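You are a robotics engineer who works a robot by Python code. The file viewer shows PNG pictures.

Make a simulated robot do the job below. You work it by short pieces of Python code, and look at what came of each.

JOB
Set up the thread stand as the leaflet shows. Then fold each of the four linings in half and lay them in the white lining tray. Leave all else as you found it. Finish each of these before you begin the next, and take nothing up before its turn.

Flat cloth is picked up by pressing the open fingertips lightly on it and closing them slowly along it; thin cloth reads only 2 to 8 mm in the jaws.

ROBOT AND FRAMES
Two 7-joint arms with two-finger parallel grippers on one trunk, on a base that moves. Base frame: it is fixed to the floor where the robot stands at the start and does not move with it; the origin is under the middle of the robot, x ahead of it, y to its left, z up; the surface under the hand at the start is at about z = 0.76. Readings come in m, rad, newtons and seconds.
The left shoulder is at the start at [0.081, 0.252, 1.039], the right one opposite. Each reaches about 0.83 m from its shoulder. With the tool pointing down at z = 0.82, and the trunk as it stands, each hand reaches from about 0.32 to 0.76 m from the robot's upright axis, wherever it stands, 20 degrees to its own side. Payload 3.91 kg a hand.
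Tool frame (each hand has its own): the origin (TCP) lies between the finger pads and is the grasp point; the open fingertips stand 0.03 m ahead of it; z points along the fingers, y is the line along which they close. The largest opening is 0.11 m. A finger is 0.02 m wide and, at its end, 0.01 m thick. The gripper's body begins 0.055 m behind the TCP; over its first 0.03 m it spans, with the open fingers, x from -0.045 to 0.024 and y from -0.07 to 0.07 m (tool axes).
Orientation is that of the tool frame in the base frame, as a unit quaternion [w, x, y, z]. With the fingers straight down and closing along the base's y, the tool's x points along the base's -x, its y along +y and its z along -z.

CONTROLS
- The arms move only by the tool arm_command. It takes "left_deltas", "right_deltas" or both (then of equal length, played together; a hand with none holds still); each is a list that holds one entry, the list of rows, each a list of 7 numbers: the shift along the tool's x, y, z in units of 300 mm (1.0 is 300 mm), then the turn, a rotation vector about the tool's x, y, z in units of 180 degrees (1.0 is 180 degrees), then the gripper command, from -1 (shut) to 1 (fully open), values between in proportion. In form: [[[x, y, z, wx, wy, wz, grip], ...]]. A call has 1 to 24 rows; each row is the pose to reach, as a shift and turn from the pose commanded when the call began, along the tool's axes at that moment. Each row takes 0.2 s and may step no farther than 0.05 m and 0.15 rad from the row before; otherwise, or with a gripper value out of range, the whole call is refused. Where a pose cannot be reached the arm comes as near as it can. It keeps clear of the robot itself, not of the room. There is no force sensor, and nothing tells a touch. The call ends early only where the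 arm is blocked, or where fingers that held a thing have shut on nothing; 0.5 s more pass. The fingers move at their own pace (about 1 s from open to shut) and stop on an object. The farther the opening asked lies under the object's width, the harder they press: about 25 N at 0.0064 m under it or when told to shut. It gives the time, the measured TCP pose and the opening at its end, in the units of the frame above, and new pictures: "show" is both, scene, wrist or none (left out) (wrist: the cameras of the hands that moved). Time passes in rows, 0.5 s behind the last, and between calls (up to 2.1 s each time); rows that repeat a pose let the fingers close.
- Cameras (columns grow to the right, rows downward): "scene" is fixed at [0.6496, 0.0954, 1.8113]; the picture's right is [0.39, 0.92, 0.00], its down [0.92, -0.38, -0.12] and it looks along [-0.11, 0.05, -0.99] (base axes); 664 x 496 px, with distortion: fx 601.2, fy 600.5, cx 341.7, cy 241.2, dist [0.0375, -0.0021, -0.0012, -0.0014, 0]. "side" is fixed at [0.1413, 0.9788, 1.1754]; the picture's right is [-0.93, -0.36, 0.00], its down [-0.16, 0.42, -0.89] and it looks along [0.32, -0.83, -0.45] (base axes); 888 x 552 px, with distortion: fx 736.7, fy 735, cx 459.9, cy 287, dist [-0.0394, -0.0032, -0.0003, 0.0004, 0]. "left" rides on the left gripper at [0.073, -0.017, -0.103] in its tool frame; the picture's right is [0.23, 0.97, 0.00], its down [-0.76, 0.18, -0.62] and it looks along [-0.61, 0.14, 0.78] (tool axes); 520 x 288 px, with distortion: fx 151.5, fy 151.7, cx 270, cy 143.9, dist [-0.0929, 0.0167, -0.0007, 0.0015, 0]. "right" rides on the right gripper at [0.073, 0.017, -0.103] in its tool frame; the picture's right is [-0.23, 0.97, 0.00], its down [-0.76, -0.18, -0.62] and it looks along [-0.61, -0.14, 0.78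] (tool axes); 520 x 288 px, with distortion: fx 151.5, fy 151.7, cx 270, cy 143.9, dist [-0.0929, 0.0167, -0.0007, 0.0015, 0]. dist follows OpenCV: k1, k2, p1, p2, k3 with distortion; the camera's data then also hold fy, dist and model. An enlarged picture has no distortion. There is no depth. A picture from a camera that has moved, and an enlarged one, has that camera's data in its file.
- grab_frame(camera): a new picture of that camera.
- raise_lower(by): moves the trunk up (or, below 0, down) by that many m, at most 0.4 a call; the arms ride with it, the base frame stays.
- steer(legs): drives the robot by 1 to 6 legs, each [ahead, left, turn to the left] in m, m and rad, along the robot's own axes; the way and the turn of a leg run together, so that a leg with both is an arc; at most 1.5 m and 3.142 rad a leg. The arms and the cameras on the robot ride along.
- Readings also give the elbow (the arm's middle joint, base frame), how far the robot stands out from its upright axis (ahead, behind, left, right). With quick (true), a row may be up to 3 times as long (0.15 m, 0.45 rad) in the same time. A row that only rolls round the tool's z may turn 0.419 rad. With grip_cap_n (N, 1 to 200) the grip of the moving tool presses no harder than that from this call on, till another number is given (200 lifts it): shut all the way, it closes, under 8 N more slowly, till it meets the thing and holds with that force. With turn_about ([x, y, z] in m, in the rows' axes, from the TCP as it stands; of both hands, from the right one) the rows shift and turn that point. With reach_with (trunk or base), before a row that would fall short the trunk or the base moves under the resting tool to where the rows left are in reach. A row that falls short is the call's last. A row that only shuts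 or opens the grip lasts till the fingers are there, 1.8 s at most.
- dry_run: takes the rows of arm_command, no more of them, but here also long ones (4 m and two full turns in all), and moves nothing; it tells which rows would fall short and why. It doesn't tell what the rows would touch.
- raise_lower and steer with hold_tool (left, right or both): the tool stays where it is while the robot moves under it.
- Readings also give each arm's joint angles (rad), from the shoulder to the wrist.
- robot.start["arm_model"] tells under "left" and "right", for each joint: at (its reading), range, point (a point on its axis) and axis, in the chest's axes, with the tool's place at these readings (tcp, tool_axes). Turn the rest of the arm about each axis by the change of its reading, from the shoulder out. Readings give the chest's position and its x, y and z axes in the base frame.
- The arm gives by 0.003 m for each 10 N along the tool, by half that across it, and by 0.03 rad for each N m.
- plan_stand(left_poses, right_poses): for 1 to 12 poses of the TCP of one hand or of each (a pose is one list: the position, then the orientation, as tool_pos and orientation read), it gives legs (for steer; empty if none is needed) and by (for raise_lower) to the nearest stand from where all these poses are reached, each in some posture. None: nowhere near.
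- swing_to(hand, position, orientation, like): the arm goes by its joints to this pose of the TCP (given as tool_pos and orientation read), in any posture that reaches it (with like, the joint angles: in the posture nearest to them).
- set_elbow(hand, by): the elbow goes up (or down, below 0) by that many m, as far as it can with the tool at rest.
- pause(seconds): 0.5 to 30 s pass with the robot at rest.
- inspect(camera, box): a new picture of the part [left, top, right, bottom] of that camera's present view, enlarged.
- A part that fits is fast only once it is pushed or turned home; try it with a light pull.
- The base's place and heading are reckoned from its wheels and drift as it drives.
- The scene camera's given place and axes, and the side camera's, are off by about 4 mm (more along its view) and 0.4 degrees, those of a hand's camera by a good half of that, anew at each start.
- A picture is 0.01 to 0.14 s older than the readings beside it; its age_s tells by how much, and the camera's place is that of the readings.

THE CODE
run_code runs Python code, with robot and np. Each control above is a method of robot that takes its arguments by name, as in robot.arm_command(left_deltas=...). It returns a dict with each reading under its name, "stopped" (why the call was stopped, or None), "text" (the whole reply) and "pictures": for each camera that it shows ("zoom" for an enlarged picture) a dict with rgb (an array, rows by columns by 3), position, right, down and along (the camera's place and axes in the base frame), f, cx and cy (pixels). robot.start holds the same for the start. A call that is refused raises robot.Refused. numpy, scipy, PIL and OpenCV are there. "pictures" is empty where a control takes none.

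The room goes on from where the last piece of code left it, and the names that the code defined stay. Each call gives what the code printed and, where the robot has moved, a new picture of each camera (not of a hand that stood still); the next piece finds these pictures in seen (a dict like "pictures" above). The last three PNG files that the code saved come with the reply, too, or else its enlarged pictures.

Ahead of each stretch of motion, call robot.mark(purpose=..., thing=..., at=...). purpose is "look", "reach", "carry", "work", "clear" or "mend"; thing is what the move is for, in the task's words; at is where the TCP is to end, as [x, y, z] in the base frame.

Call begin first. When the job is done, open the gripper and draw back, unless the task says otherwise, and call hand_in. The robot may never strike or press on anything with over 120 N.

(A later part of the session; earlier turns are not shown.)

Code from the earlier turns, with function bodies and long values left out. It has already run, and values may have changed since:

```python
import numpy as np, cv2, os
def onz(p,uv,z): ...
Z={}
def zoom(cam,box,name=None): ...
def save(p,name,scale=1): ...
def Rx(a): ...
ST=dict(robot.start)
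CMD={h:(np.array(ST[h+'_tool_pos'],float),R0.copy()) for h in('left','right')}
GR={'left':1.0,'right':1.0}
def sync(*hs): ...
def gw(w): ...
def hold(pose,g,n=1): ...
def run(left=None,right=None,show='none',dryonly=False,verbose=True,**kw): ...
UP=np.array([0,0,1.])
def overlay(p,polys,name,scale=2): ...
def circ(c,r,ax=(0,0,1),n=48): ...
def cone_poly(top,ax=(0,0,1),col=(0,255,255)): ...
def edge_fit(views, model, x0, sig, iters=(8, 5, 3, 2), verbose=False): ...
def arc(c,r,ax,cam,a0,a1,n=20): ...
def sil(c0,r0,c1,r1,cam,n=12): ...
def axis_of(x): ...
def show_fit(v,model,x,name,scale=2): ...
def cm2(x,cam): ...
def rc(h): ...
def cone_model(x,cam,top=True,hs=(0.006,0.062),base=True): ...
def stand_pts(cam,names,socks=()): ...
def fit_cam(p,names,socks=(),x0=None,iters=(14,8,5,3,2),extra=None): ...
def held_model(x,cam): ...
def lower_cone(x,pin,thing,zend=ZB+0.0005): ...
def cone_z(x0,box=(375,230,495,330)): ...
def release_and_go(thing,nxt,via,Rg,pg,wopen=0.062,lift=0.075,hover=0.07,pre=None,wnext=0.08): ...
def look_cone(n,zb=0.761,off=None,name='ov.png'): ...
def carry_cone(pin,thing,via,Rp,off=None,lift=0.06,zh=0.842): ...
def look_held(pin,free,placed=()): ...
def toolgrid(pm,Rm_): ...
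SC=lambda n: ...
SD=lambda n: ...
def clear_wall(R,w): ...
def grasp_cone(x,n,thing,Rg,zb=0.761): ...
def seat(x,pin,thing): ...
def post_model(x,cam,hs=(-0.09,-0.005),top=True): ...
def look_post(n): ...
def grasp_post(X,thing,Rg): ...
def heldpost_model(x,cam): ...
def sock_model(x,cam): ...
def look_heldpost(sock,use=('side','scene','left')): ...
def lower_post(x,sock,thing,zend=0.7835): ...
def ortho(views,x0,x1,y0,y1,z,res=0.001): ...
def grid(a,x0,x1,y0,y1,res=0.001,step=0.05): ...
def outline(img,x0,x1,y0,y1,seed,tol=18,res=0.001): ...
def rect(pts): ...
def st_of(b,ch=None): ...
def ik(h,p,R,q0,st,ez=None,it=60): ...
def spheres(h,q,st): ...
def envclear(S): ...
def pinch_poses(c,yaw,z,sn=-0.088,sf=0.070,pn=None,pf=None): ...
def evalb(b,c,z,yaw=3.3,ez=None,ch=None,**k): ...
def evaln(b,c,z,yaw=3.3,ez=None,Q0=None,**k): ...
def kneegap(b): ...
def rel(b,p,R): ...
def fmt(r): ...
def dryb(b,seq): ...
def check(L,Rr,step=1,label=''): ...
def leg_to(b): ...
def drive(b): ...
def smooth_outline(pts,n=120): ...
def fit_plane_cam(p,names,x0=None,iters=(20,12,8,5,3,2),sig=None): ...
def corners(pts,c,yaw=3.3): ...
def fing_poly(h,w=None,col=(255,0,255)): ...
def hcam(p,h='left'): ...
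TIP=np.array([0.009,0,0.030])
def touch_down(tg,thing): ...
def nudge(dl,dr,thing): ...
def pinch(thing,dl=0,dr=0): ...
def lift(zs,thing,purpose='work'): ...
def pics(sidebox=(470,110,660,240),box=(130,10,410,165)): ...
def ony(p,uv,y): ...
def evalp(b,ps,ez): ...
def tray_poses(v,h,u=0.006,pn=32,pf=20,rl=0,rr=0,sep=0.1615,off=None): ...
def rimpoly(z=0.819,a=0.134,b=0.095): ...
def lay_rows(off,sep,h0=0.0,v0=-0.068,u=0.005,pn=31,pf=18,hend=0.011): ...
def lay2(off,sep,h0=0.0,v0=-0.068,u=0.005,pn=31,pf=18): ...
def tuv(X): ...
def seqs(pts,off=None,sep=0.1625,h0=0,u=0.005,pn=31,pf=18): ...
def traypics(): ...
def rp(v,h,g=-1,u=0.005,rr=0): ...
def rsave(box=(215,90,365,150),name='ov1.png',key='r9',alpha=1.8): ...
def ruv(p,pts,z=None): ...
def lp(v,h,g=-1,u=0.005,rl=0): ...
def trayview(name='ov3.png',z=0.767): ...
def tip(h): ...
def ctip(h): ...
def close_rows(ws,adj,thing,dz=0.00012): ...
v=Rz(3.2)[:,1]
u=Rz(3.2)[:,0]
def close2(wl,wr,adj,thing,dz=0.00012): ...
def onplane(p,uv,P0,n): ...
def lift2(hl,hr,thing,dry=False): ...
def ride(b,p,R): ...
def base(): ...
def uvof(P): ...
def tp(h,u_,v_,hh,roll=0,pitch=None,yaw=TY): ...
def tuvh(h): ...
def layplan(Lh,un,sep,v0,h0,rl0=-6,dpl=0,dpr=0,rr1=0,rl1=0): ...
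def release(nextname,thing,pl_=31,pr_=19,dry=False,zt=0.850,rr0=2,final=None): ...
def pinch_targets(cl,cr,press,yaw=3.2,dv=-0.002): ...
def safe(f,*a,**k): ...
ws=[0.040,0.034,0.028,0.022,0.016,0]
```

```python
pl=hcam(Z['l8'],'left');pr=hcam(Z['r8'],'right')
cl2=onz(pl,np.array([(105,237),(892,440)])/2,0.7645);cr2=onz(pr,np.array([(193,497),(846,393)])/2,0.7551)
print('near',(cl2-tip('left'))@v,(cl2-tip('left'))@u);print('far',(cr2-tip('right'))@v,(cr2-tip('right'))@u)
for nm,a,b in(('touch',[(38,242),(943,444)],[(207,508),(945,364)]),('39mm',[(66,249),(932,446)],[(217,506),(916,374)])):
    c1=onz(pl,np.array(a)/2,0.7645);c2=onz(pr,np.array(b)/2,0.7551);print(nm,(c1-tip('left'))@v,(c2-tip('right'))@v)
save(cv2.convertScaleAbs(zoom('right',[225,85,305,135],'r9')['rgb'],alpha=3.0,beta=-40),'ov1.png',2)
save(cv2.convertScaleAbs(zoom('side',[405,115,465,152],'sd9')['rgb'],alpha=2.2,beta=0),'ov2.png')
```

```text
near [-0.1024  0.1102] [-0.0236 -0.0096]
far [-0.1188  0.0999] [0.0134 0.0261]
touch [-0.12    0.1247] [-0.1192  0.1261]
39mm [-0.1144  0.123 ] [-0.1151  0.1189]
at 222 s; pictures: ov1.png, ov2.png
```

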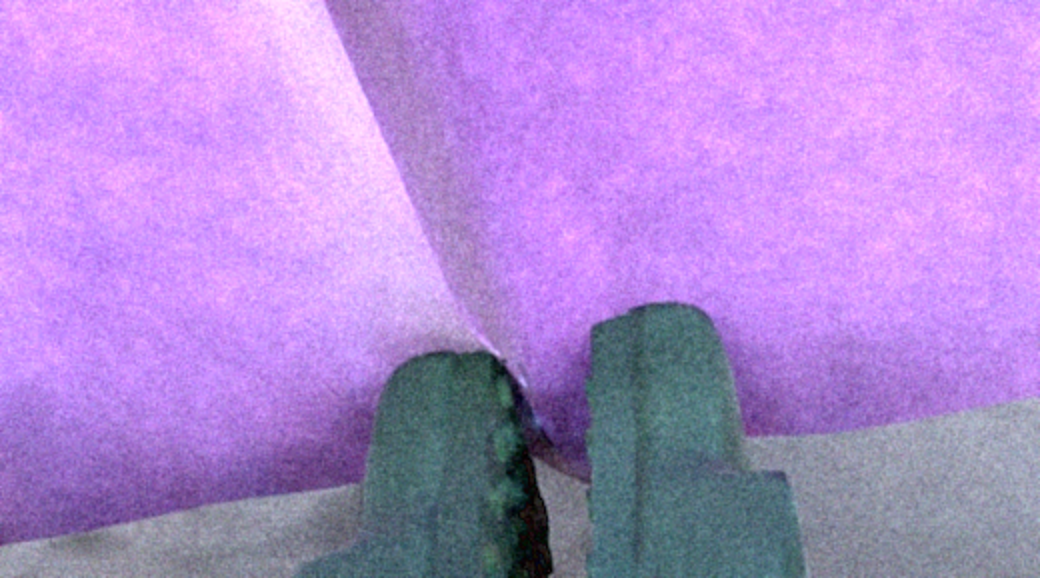

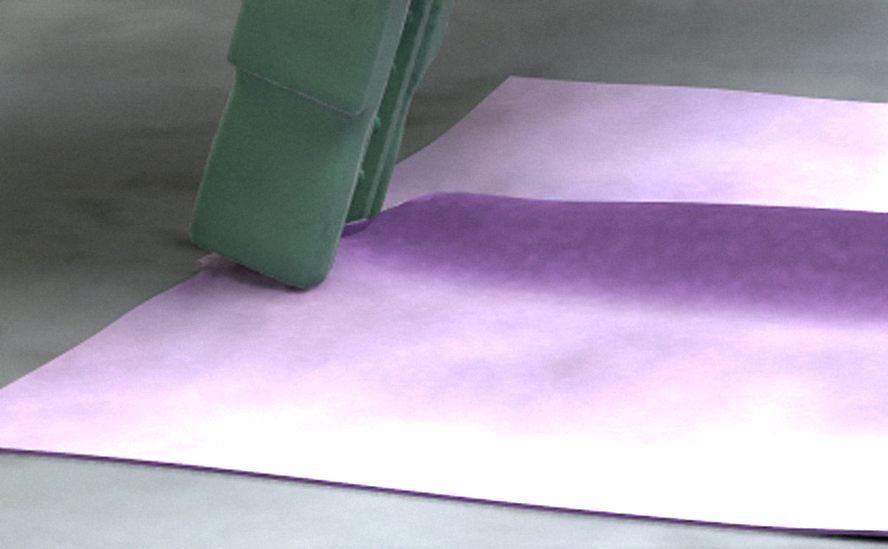

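```python
p,R=CMD['right'];t0=tip('right');R=Rx(0.4)@R
seq=[(t0+UP*0.0005-R@TIP,R,gw(0.016)),(t0+UP*0.005-v*0.003-R@TIP,R,gw(0.030)),(t0+UP*0.006-v*0.009-u*0.002-R@TIP,R,gw(0.040)),(t0+UP*0.005-v*0.0112-u*0.003-R@TIP,R,gw(0.040))]
robot.mark(purpose='mend',thing='purple lining',at=list(seq[-1][0]))
safe(run,None,seq);print(tip('left'),tip('right'),ST['left_width'])
save(cv2.convertScaleAbs(zoom('right',[130,10,410,165],'r8')['rgb'],alpha=2.0,beta=-20),'ov1.png',2)
save(cv2.convertScaleAbs(zoom('right',[215,80,315,140],'r9')['rgb'],alpha=2.5,beta=-30),'ov2.png',2)
save(cv2.convertScaleAbs(zoom('side',[395,105,485,160],'sd9')['rgb'],alpha=1.8,beta=0),'ov3.png')
```

```text
right t 223.7 rows 4 pos [ 0.7699 -0.4659  0.7912] err mm [ 0.3 -0.1 -0.6] rot err deg [ 0.1   0.15 -0.27] w 0.0397 q [2.03, 0.431, -1.566, 1.176, -1.904, 1.311, -2.14] elbow [0.527, -0.7131, 1.0021]
[ 0.6156 -0.4519  0.7646] [ 0.7701 -0.4657  0.7599] 0.002
at 224 s; pictures: scene, right, side, ov1.png, ov2.png, ov3.png
```

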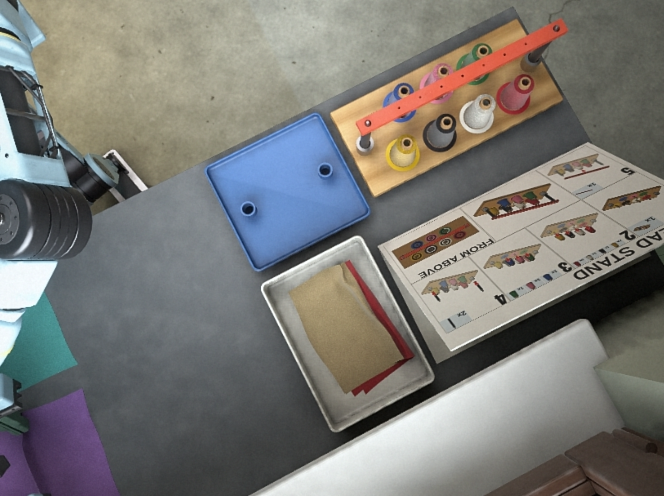

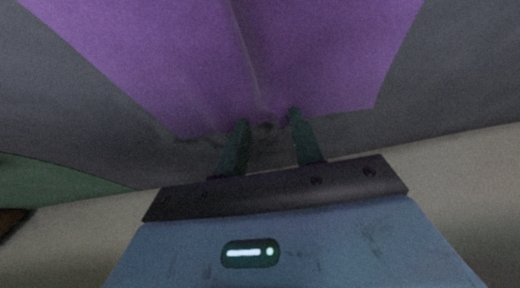

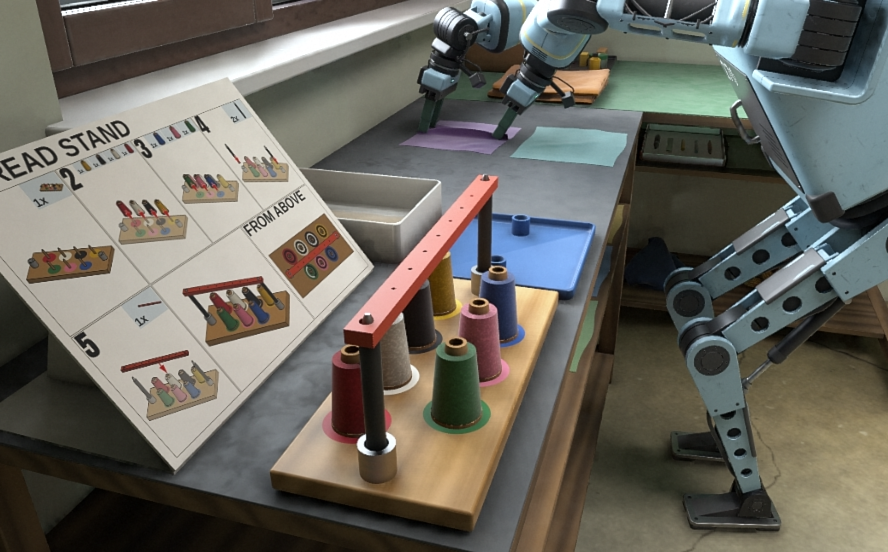

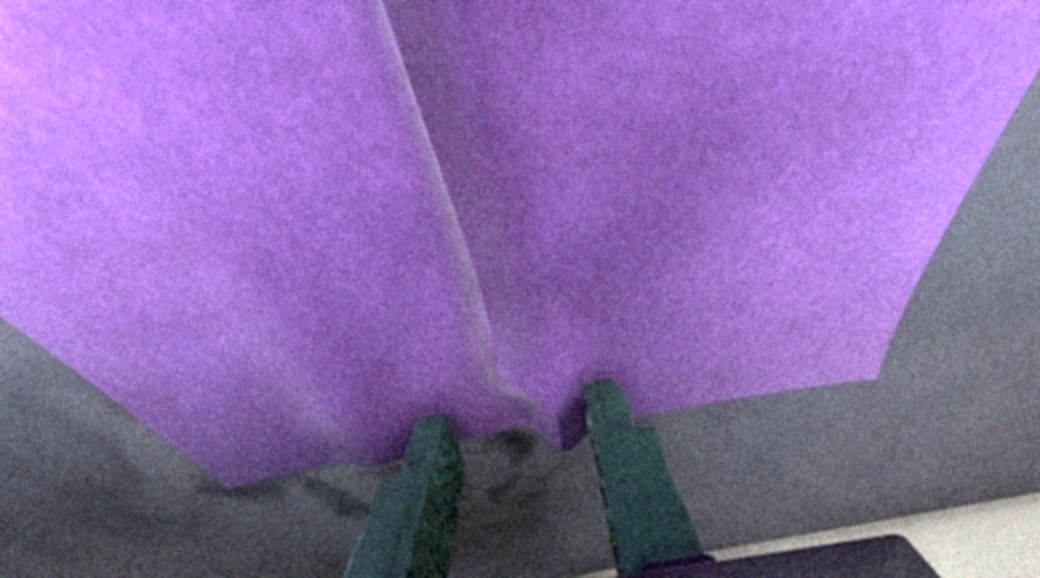

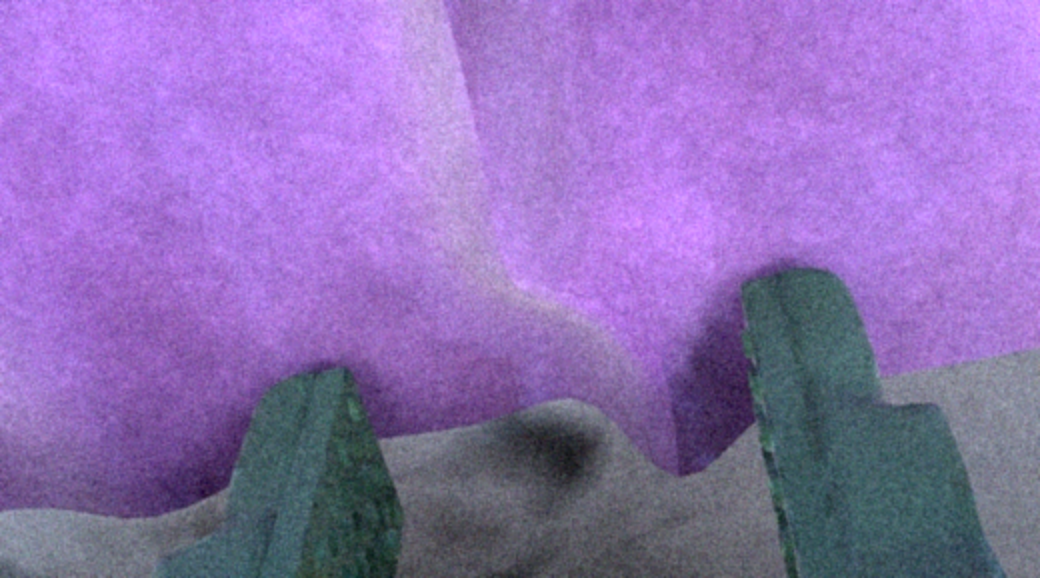

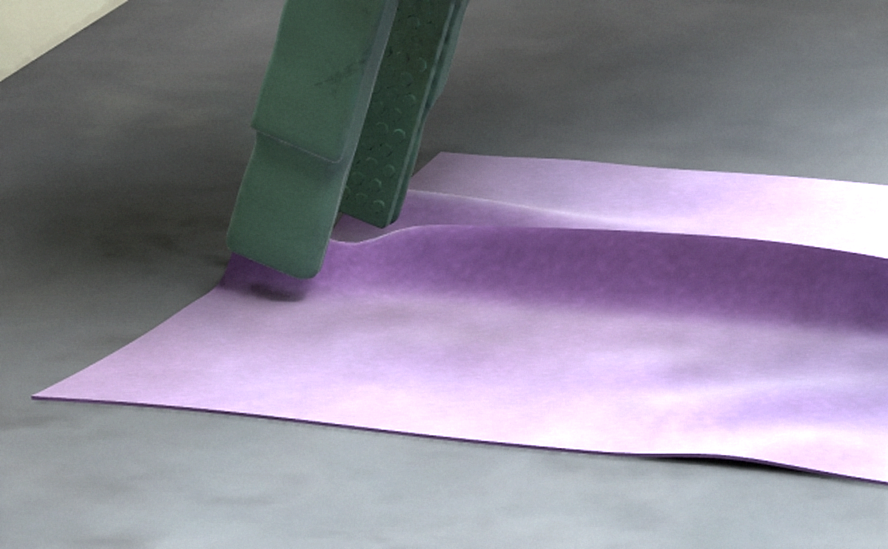

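```python
pr=hcam(Z['r8'],'right')
cr2=onz(pr,np.array([(230,488),(878,378)])/2,0.7551);print('far',(cr2-tip('right'))@v,(cr2-tip('right'))@u)
p9=hcam(Z['r9'],'right');t=tip('right')
e=np.array([(0,513),(40,508),(130,519),(180,510),(225,490),(385,438),(480,425),(530,408),(570,399),(600,408),(630,437),(660,467),(685,475),(710,466),(752,425),(885,376),(1038,349)])/2
P=onz(p9,e,0.7551);print(np.round(np.c_[(P-t)@u,(P-t)@v]*1000,1).tolist())
for u0 in(0.018,0.020):
    P=onplane(p9,e,t+u*u0,u);print(np.round(np.c_[(P-t)@v,P[:,2]-0.7551]*1000,1).tolist())
```

```text
far [-0.1078  0.1119] [0.0159 0.0286]
[[14.5, -70.1], [15.1, -65.3], [20.3, -56.3], [20.5, -49.8], [18.7, -43.2], [15.8, -22.1], [16.9, -10.9], [15.9, -4.7], [15.9, 0.0], [18.3, 3.0], [24.3, 5.4], [30.8, 7.9], [33.2, 10.6], [32.5, 13.8], [26.6, 19.7], [23.0, 35.5], [23.8, 52.8]]
[[-72.8, -3.4], [-67.3, -2.8], [-54.9, 2.1], [-48.4, 2.3], [-42.8, 0.7], [-22.8, -2.1], [-11.2, -1.0], [-5.1, -2.0], [-0.3, -2.0], [3.0, 0.3], [6.0, 5.6], [8.9, 10.8], [11.4, 12.6], [14.3, 12.1], [19.6, 7.5], [34.8, 4.5], [51.1, 5.2]]
[[-74.3, -5.3], [-68.8, -4.7], [-56.1, 0.2], [-49.5, 0.5], [-43.8, -1.2], [-23.5, -4.0], [-11.7, -2.9], [-5.5, -3.9], [-0.6, -3.9], [2.8, -1.5], [5.8, 3.8], [8.7, 9.1], [11.3, 11.0], [14.2, 10.4], [19.6, 5.8], [35.1, 2.7], [51.7, 3.4]]
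at 224 s; pictures: none, as the robot has not moved
```

```python
p,R=CMD['right'];t0=ctip('right');t0[2]=0.7553
seq=[(t0+UP*dz-R@TIP,R,(gw(w) if w else -1)) for dz,w in[(0.0,0.040),(-0.003,0.040),(-0.0035,0.040),(-0.0034,0.033),(-0.0033,0.026),(-0.0032,0.020)]]
robot.mark(purpose='mend',thing='purple lining',at=list(seq[-1][0]))
safe(run,None,seq);print(tip('left'),tip('right'),ST['left_width'])
def rpics():
    save(cv2.convertScaleAbs(zoom('right',[130,10,410,165],'r8')['rgb'],alpha=2.0,beta=-20),'ov1.png',2)
    save(cv2.convertScaleAbs(zoom('right',[215,80,315,140],'r9')['rgb'],alpha=2.5,beta=-30),'ov2.png',2)
    save(cv2.convertScaleAbs(zoom('side',[395,105,485,160],'sd9')['rgb'],alpha=1.8,beta=0),'ov3.png')
rpics()
```

```text
STOPPED time_s: 225.8
left_tool_pos: [0.6084, -0.4529, 0.7952]
left_orientation: [0.265, -0.022, 0.964, 0.012]
left_width: 0.002
left_joint angles: [2.299, -0.176, -1.988, 1.426, 1.199, -1.101, 1.569]
left_elbow: [0.3981, -0.1971, 1.075]
right_tool_pos: [0.7705, -0.4657, 0.7866]
right_orientation: [0.151, -0.027, 0.988, 0.004]
right_width: 0.0267
right_joint angles: [2.025, 0.428, -1.571, 1.175, -1.916, 1.306, -2.14]
right_elbow: [0.5269, -0.7109, 1.0001]
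right joints allow a turn about the tool's z of: [5.585, -0.873]
trunk travel left (down, up): [-0.302, 0.212]
robot x, y, heading: [0.0548, -0.4668, 0.262]
stands out: [0.72, 0.32, 0.32, 0.43]
chest position: [0.1144, -0.4459, 1.0522]
chest axes: [[0.8059, 0.2153, -0.5516], [-0.2582, 0.9661, -0.0001], [0.5328, 0.1425, 0.8341]]
stopped in row 5 (right hand): the held thing left the tool; the commanded pose is now the measured one
resynced
[ 0.616  -0.4522  0.7648] [ 0.7709 -0.4657  0.7553] 0.002
at 226 s; pictures: scene, right, side, ov1.png, ov2.png, ov3.png
```

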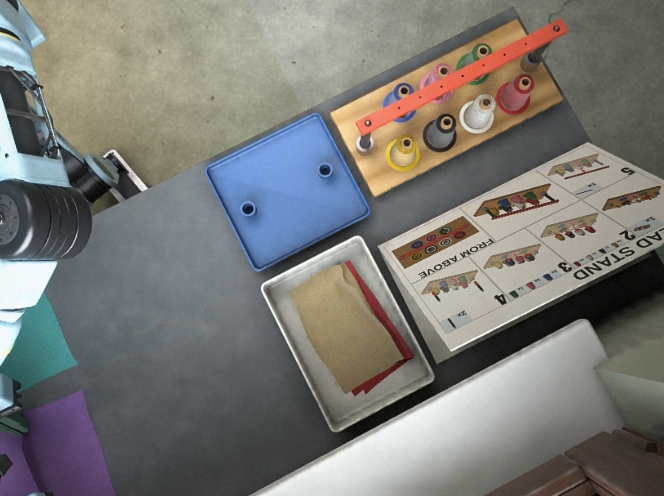

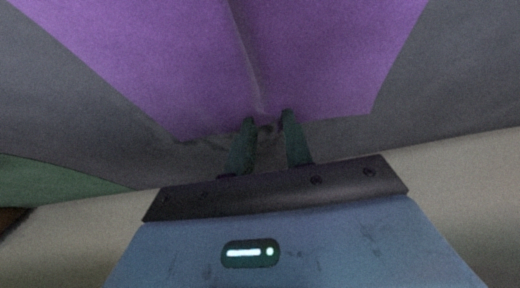

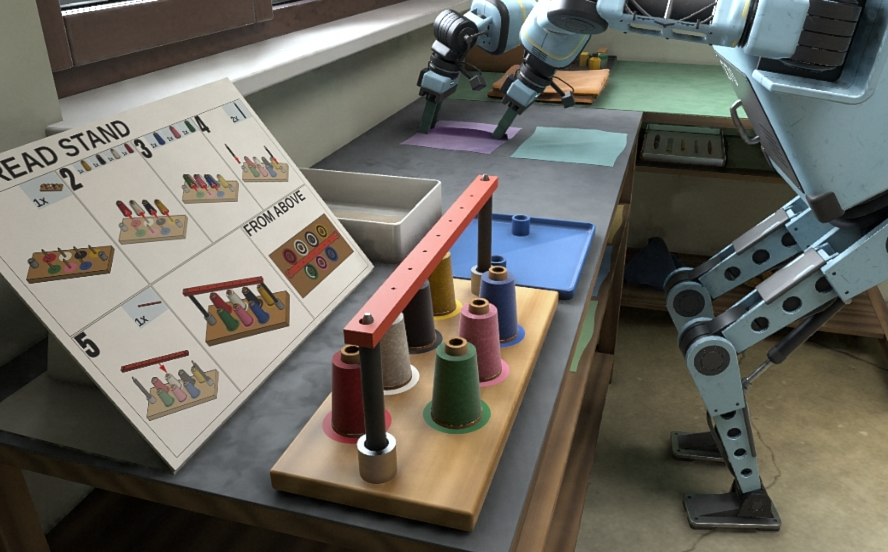

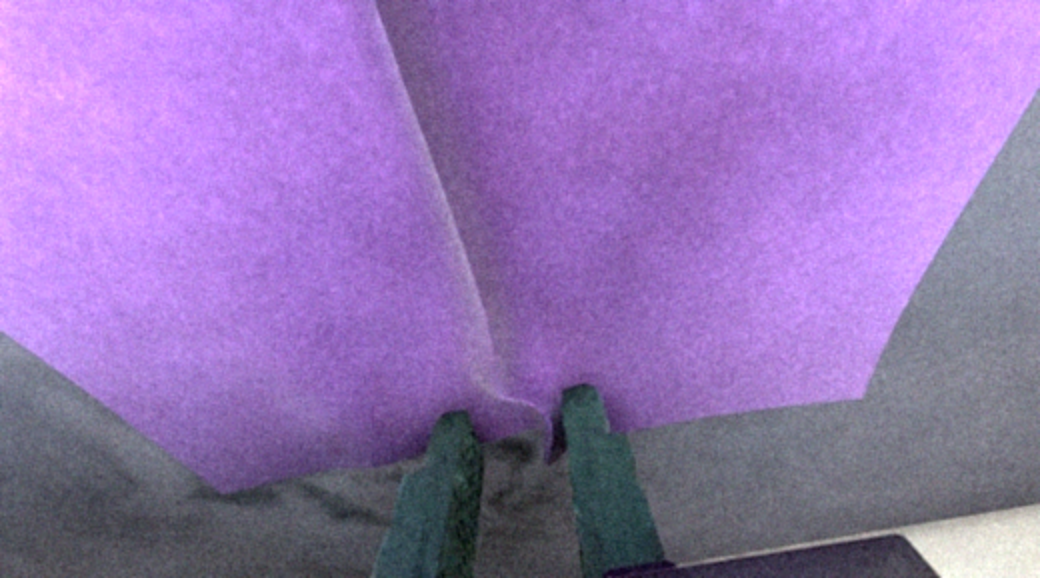

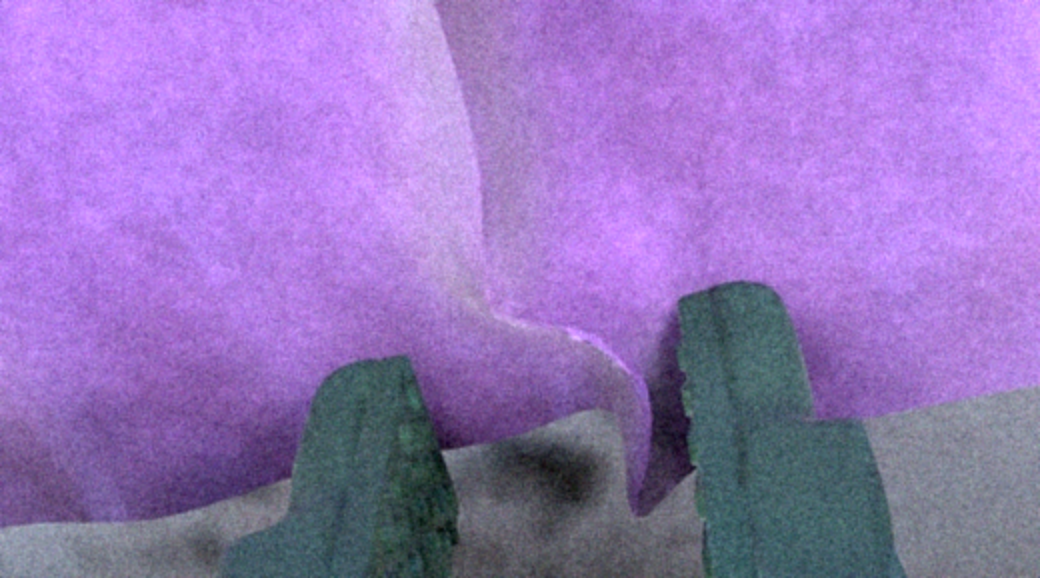

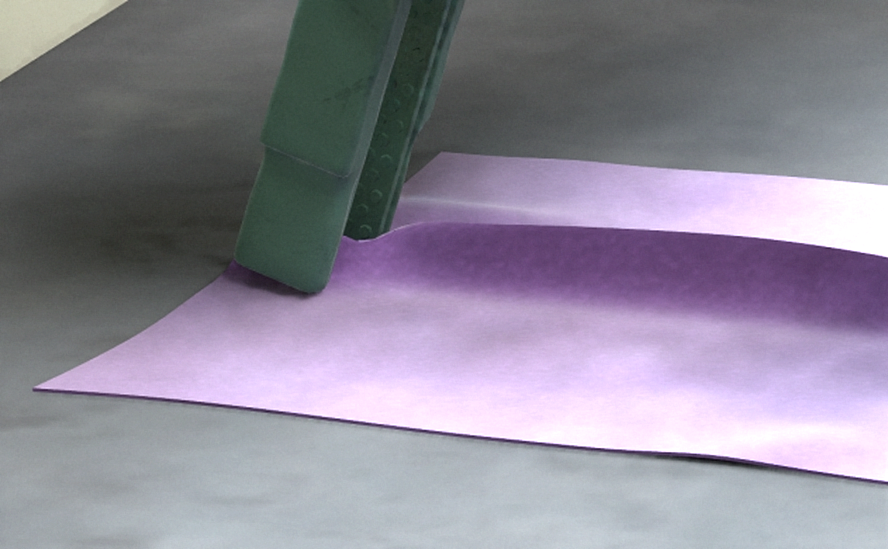

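```python
GR['left']=-1
pr=hcam(Z['r8'],'right')
cr2=onz(pr,np.array([(224,494),(865,398)])/2,0.7551);print('far',(cr2-tip('right'))@v,(cr2-tip('right'))@u,ST['right_width'])
```

```text
far [-0.1085  0.1066] [0.0154 0.0301] 0.0267
at 226 s; pictures: none, as the robot has not moved
```

```python
p,R=CMD['right'];t0=tip('right');t0[2]=0.7553
seq=[(t0+UP*dz+v*dv-R@TIP,R,(gw(w) if w else -1)) for dz,dv,w in[(-0.0026,0,0.0267),(-0.0026,-0.003,0.020),(-0.0026,-0.0065,0.013),(-0.0024,-0.010,0),(-0.002,-0.0118,0),(-0.0012,-0.0118,0)]]
robot.mark(purpose='mend',thing='purple lining',at=list(seq[-1][0]))
safe(run,None,seq);GR['left']=-1;print(tip('left'),tip('right'),ST['left_width'],ST['right_width'])
rpics()
```

```text
right t 227.3 rows 6 pos [ 0.7708 -0.4745  0.7873] err mm [-0.4  3.   1.9] rot err deg [0.64 0.02 0.33] w 0.0023 q [2.021, 0.459, -1.566, 1.199, -1.909, 1.295, -2.149] elbow [0.5259, -0.722, 1.0001]
[ 0.6158 -0.4521  0.7647] [ 0.7712 -0.4741  0.756 ] 0.002 0.0023
at 227 s; pictures: scene, right, side, ov1.png, ov2.png, ov3.png
```

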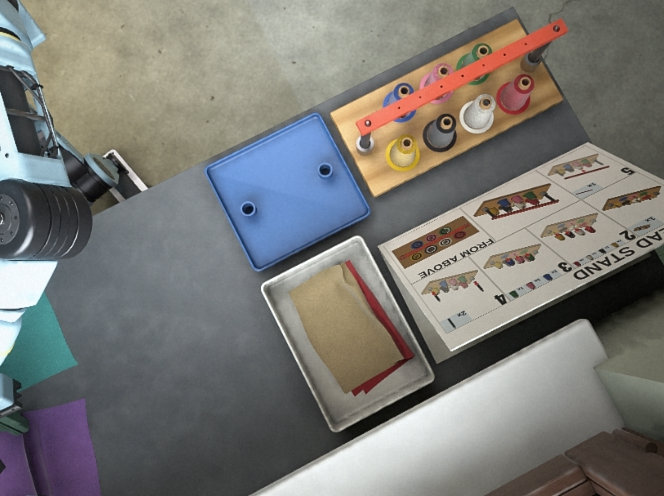

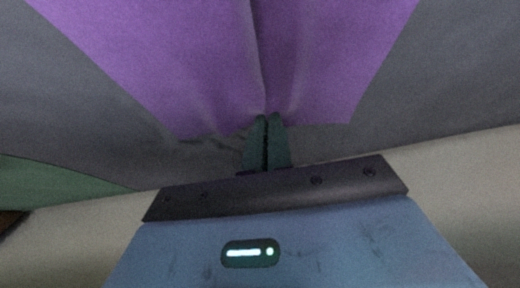

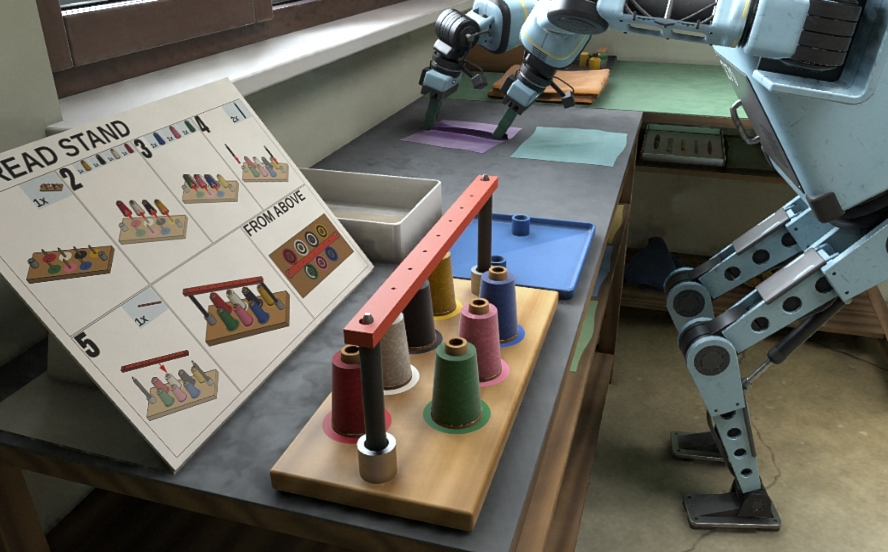

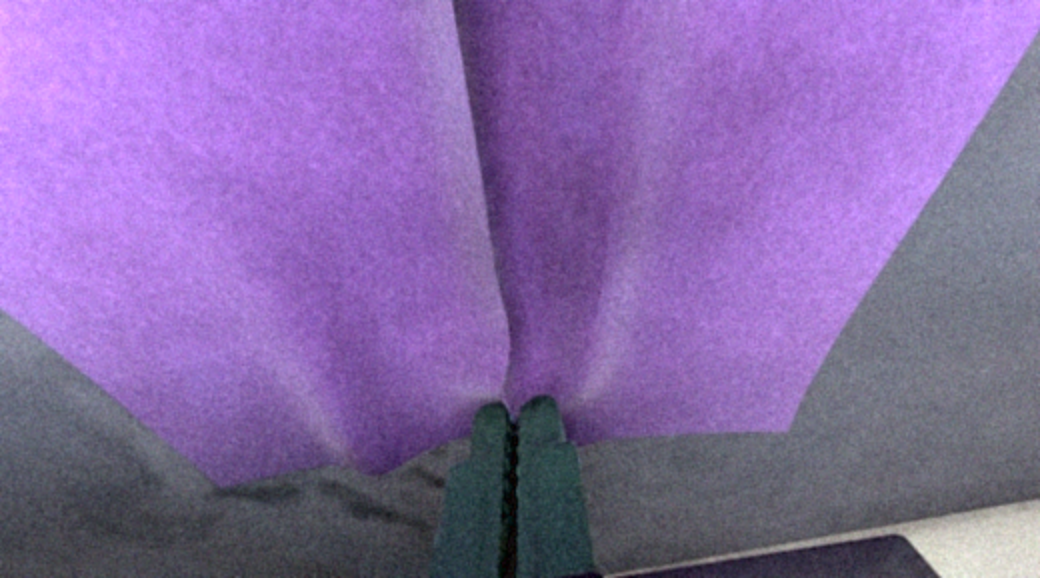

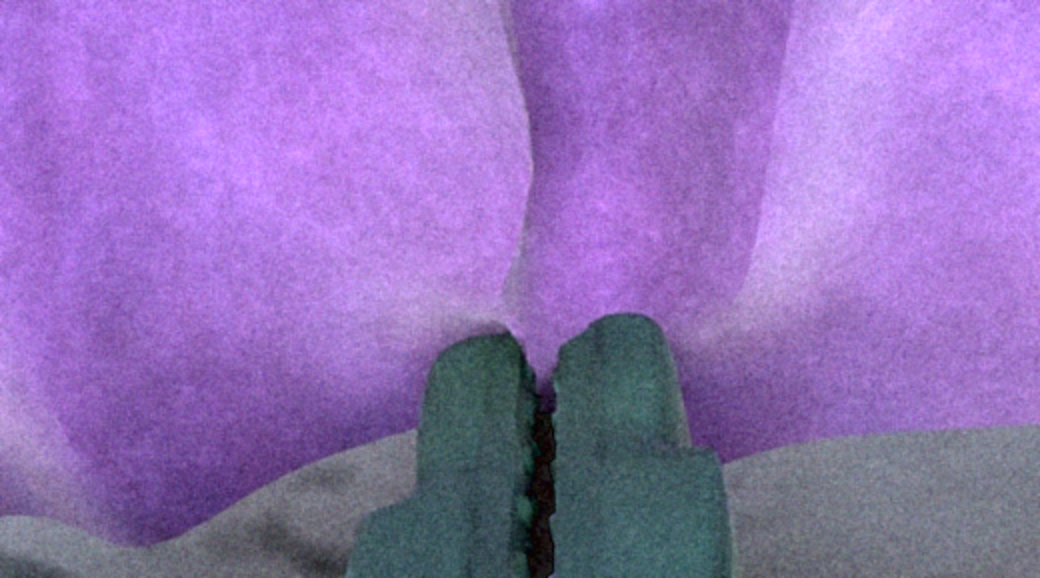

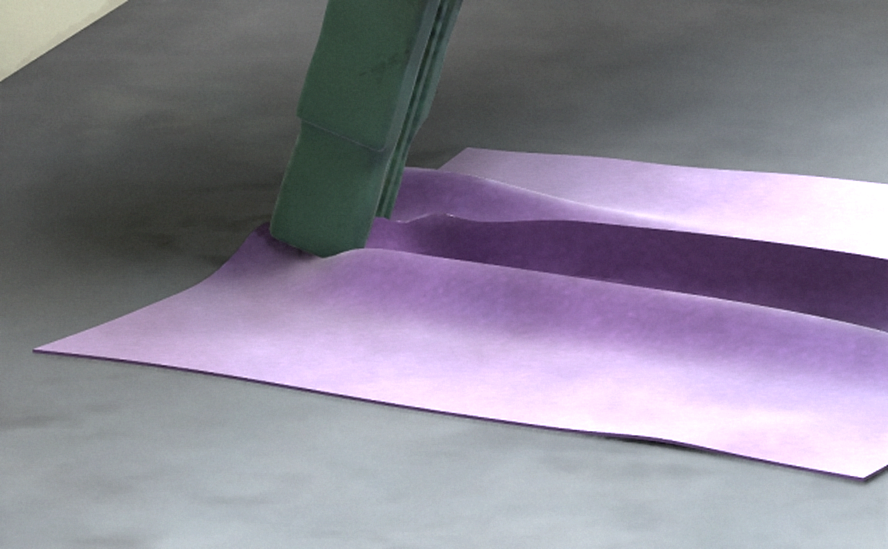

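```python
pr=hcam(Z['r8'],'right');t=tip('right')
cr2=onz(pr,np.array([(218,487),(789,430)])/2,0.7551);print('far',(cr2-t)@v,(cr2-t)@u,ST['right_width'])
e=np.array([(218,487),(270,476),(320,466),(345,466),(370,474),(390,471),(420,453),(445,441),(470,436),(578,446),(610,438),(680,434),(789,430)])/2
P=onz(pr,e,0.7551);print(np.round(np.c_[(P-t)@u,(P-t)@v]*1000,1).tolist())
save(cv2.convertScaleAbs(zoom('left',[130,10,410,165],'l8')['rgb'],alpha=1.6,beta=-10),'ov1.png',2)
save(cv2.convertScaleAbs(zoom('side',[390,90,540,180],'sd9')['rgb'],alpha=1.8,beta=0),'ov3.png')
save(cv2.convertScaleAbs(zoom('scene',[0,370,160,495],'s9')['rgb'],alpha=2.2,beta=0),'ov2.png')
```

```text
far [-0.1069  0.0868] [0.0108 0.041 ] 0.0023
[[10.8, -106.9], [10.8, -87.3], [11.0, -69.1], [13.5, -61.4], [20.0, -55.7], [20.5, -48.6], [14.8, -35.4], [11.6, -25.6], [11.7, -17.3], [27.3, 15.8], [26.5, 26.6], [31.6, 49.8], [41.0, 86.8]]
at 227 s; pictures: ov1.png, ov3.png, ov2.png
```

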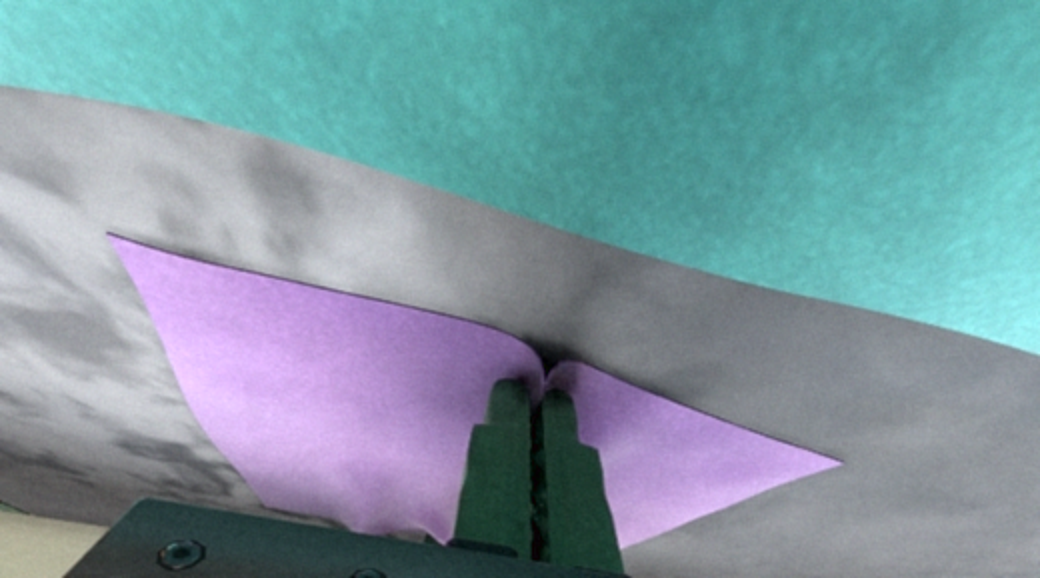

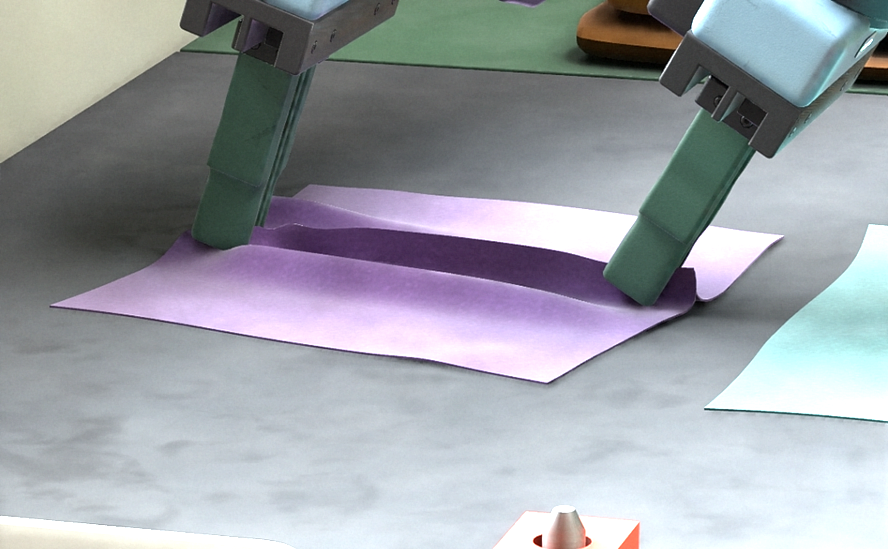

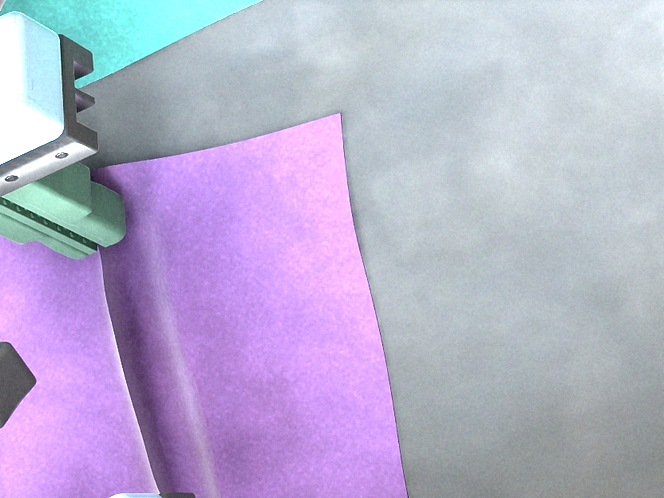

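```python
t0=tip('right');t0[2]=0.7553;R1=Rx(1.8)@CMD['right'][1]
seq=[(t0+UP*dz+v*dv-R1@TIP,R1,gw(w)) for dz,dv,w in[(0.003,-0.002,0.013),(0.004,-0.007,0.021),(0.003,-0.009,0.021),(-0.0005,-0.009,0.021),(-0.0032,-0.009,0.021)]]
robot.mark(purpose='mend',thing='purple lining',at=list(seq[-1][0]))
safe(run,None,seq);GR['left']=-1;print(tip('left'),tip('right'),ST['left_width'],ST['right_width'])
rpics()
```

```text
right t 228.5 rows 5 pos [ 0.7711 -0.4837  0.7871] err mm [-0.2  0.4  3.7] rot err deg [ 0.05 -0.06  0.05] w 0.0215 q [2.014, 0.492, -1.557, 1.225, -1.908, 1.279, -2.149] elbow [0.524, -0.7332, 0.9987]
[ 0.6157 -0.4522  0.7647] [ 0.7715 -0.4827  0.7558] 0.002 0.0215
at 229 s; pictures: scene, right, side, ov1.png, ov2.png, ov3.png
```

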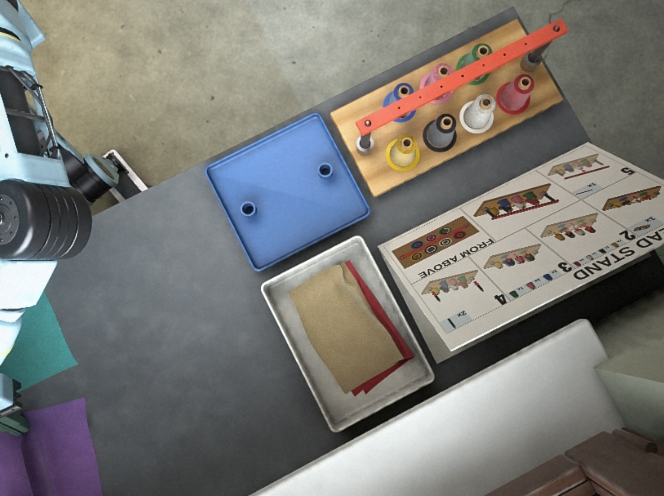

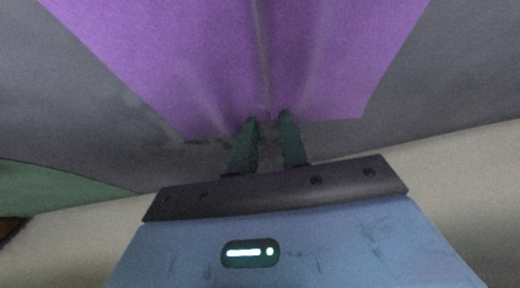

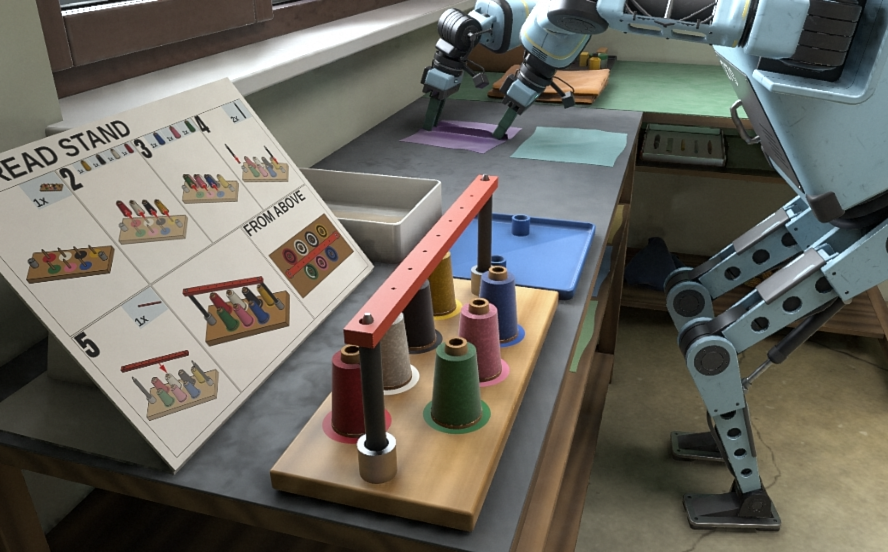

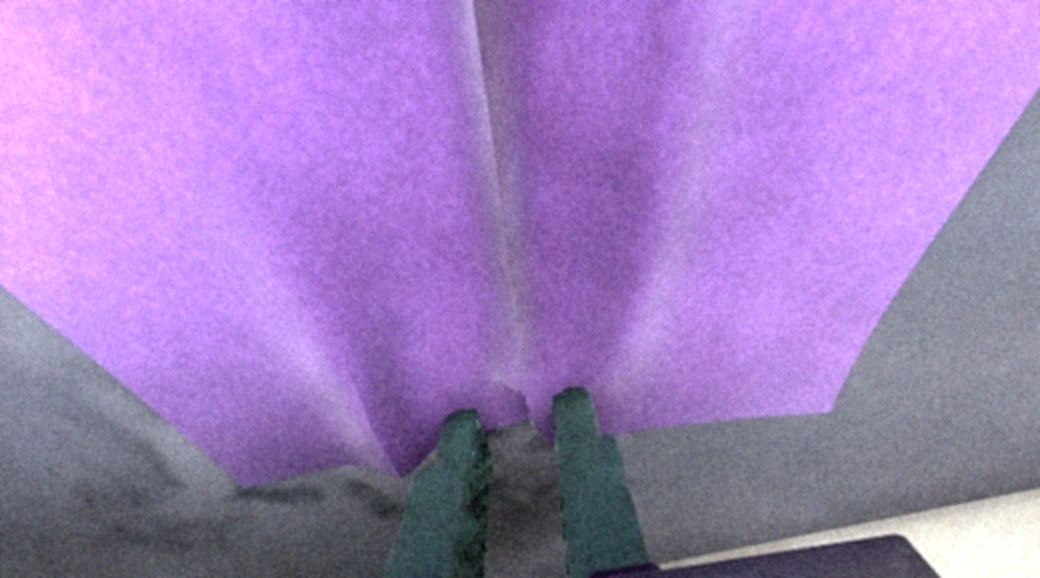

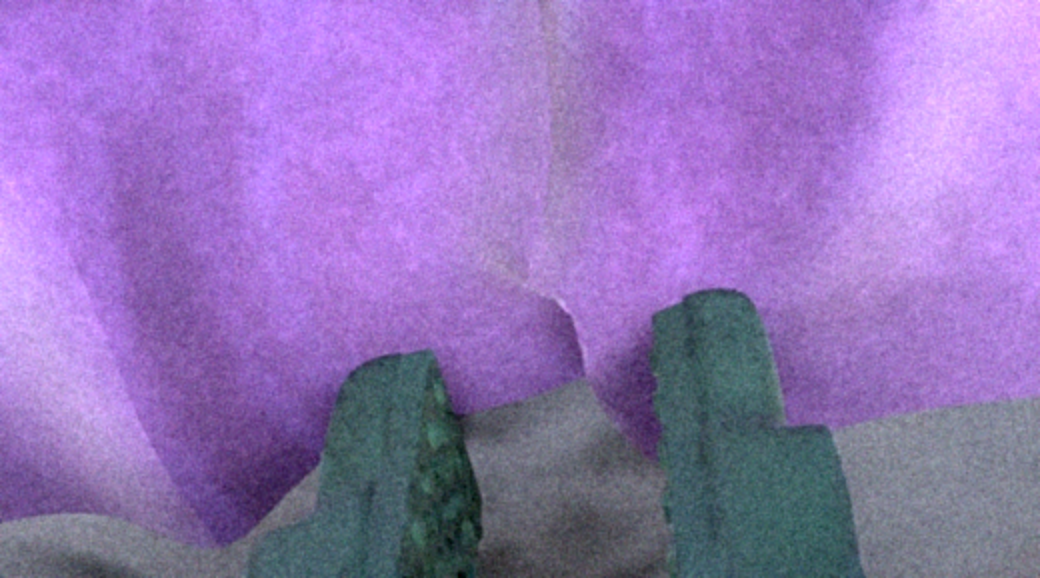

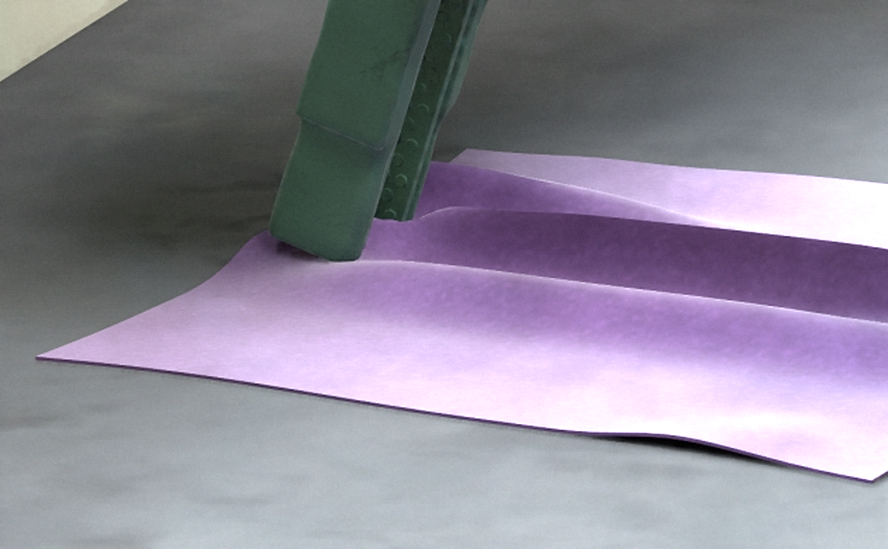

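```python
t0=ctip('right');R1=CMD['right'][1]
seq=[(t0+UP*dz+v*dv-R1@TIP,R1,(gw(w) if w else -1)) for dz,dv,w in[(0.0002,0.002,0.017),(0.0004,0.005,0.012),(0.0006,0.008,0),(0.0012,0.009,0),(0.002,0.009,0)]]
robot.mark(purpose='mend',thing='purple lining',at=list(seq[-1][0]))
safe(run,None,seq);GR['left']=-1;print(tip('left'),tip('right'),ST['left_width'],ST['right_width'])
rpics()
```

```text
right t 229.6 rows 5 pos [ 0.7709 -0.4767  0.7874] err mm [ 0.1 -1.6  2. ] rot err deg [-0.04 -0.29 -0.09] w 0.0023 q [2.016, 0.473, -1.559, 1.213, -1.913, 1.283, -2.138] elbow [0.5249, -0.7272, 0.999]
[ 0.6157 -0.4522  0.7647] [ 0.7714 -0.4757  0.7561] 0.002 0.0023
at 230 s; pictures: scene, right, side, ov1.png, ov2.png, ov3.png
```

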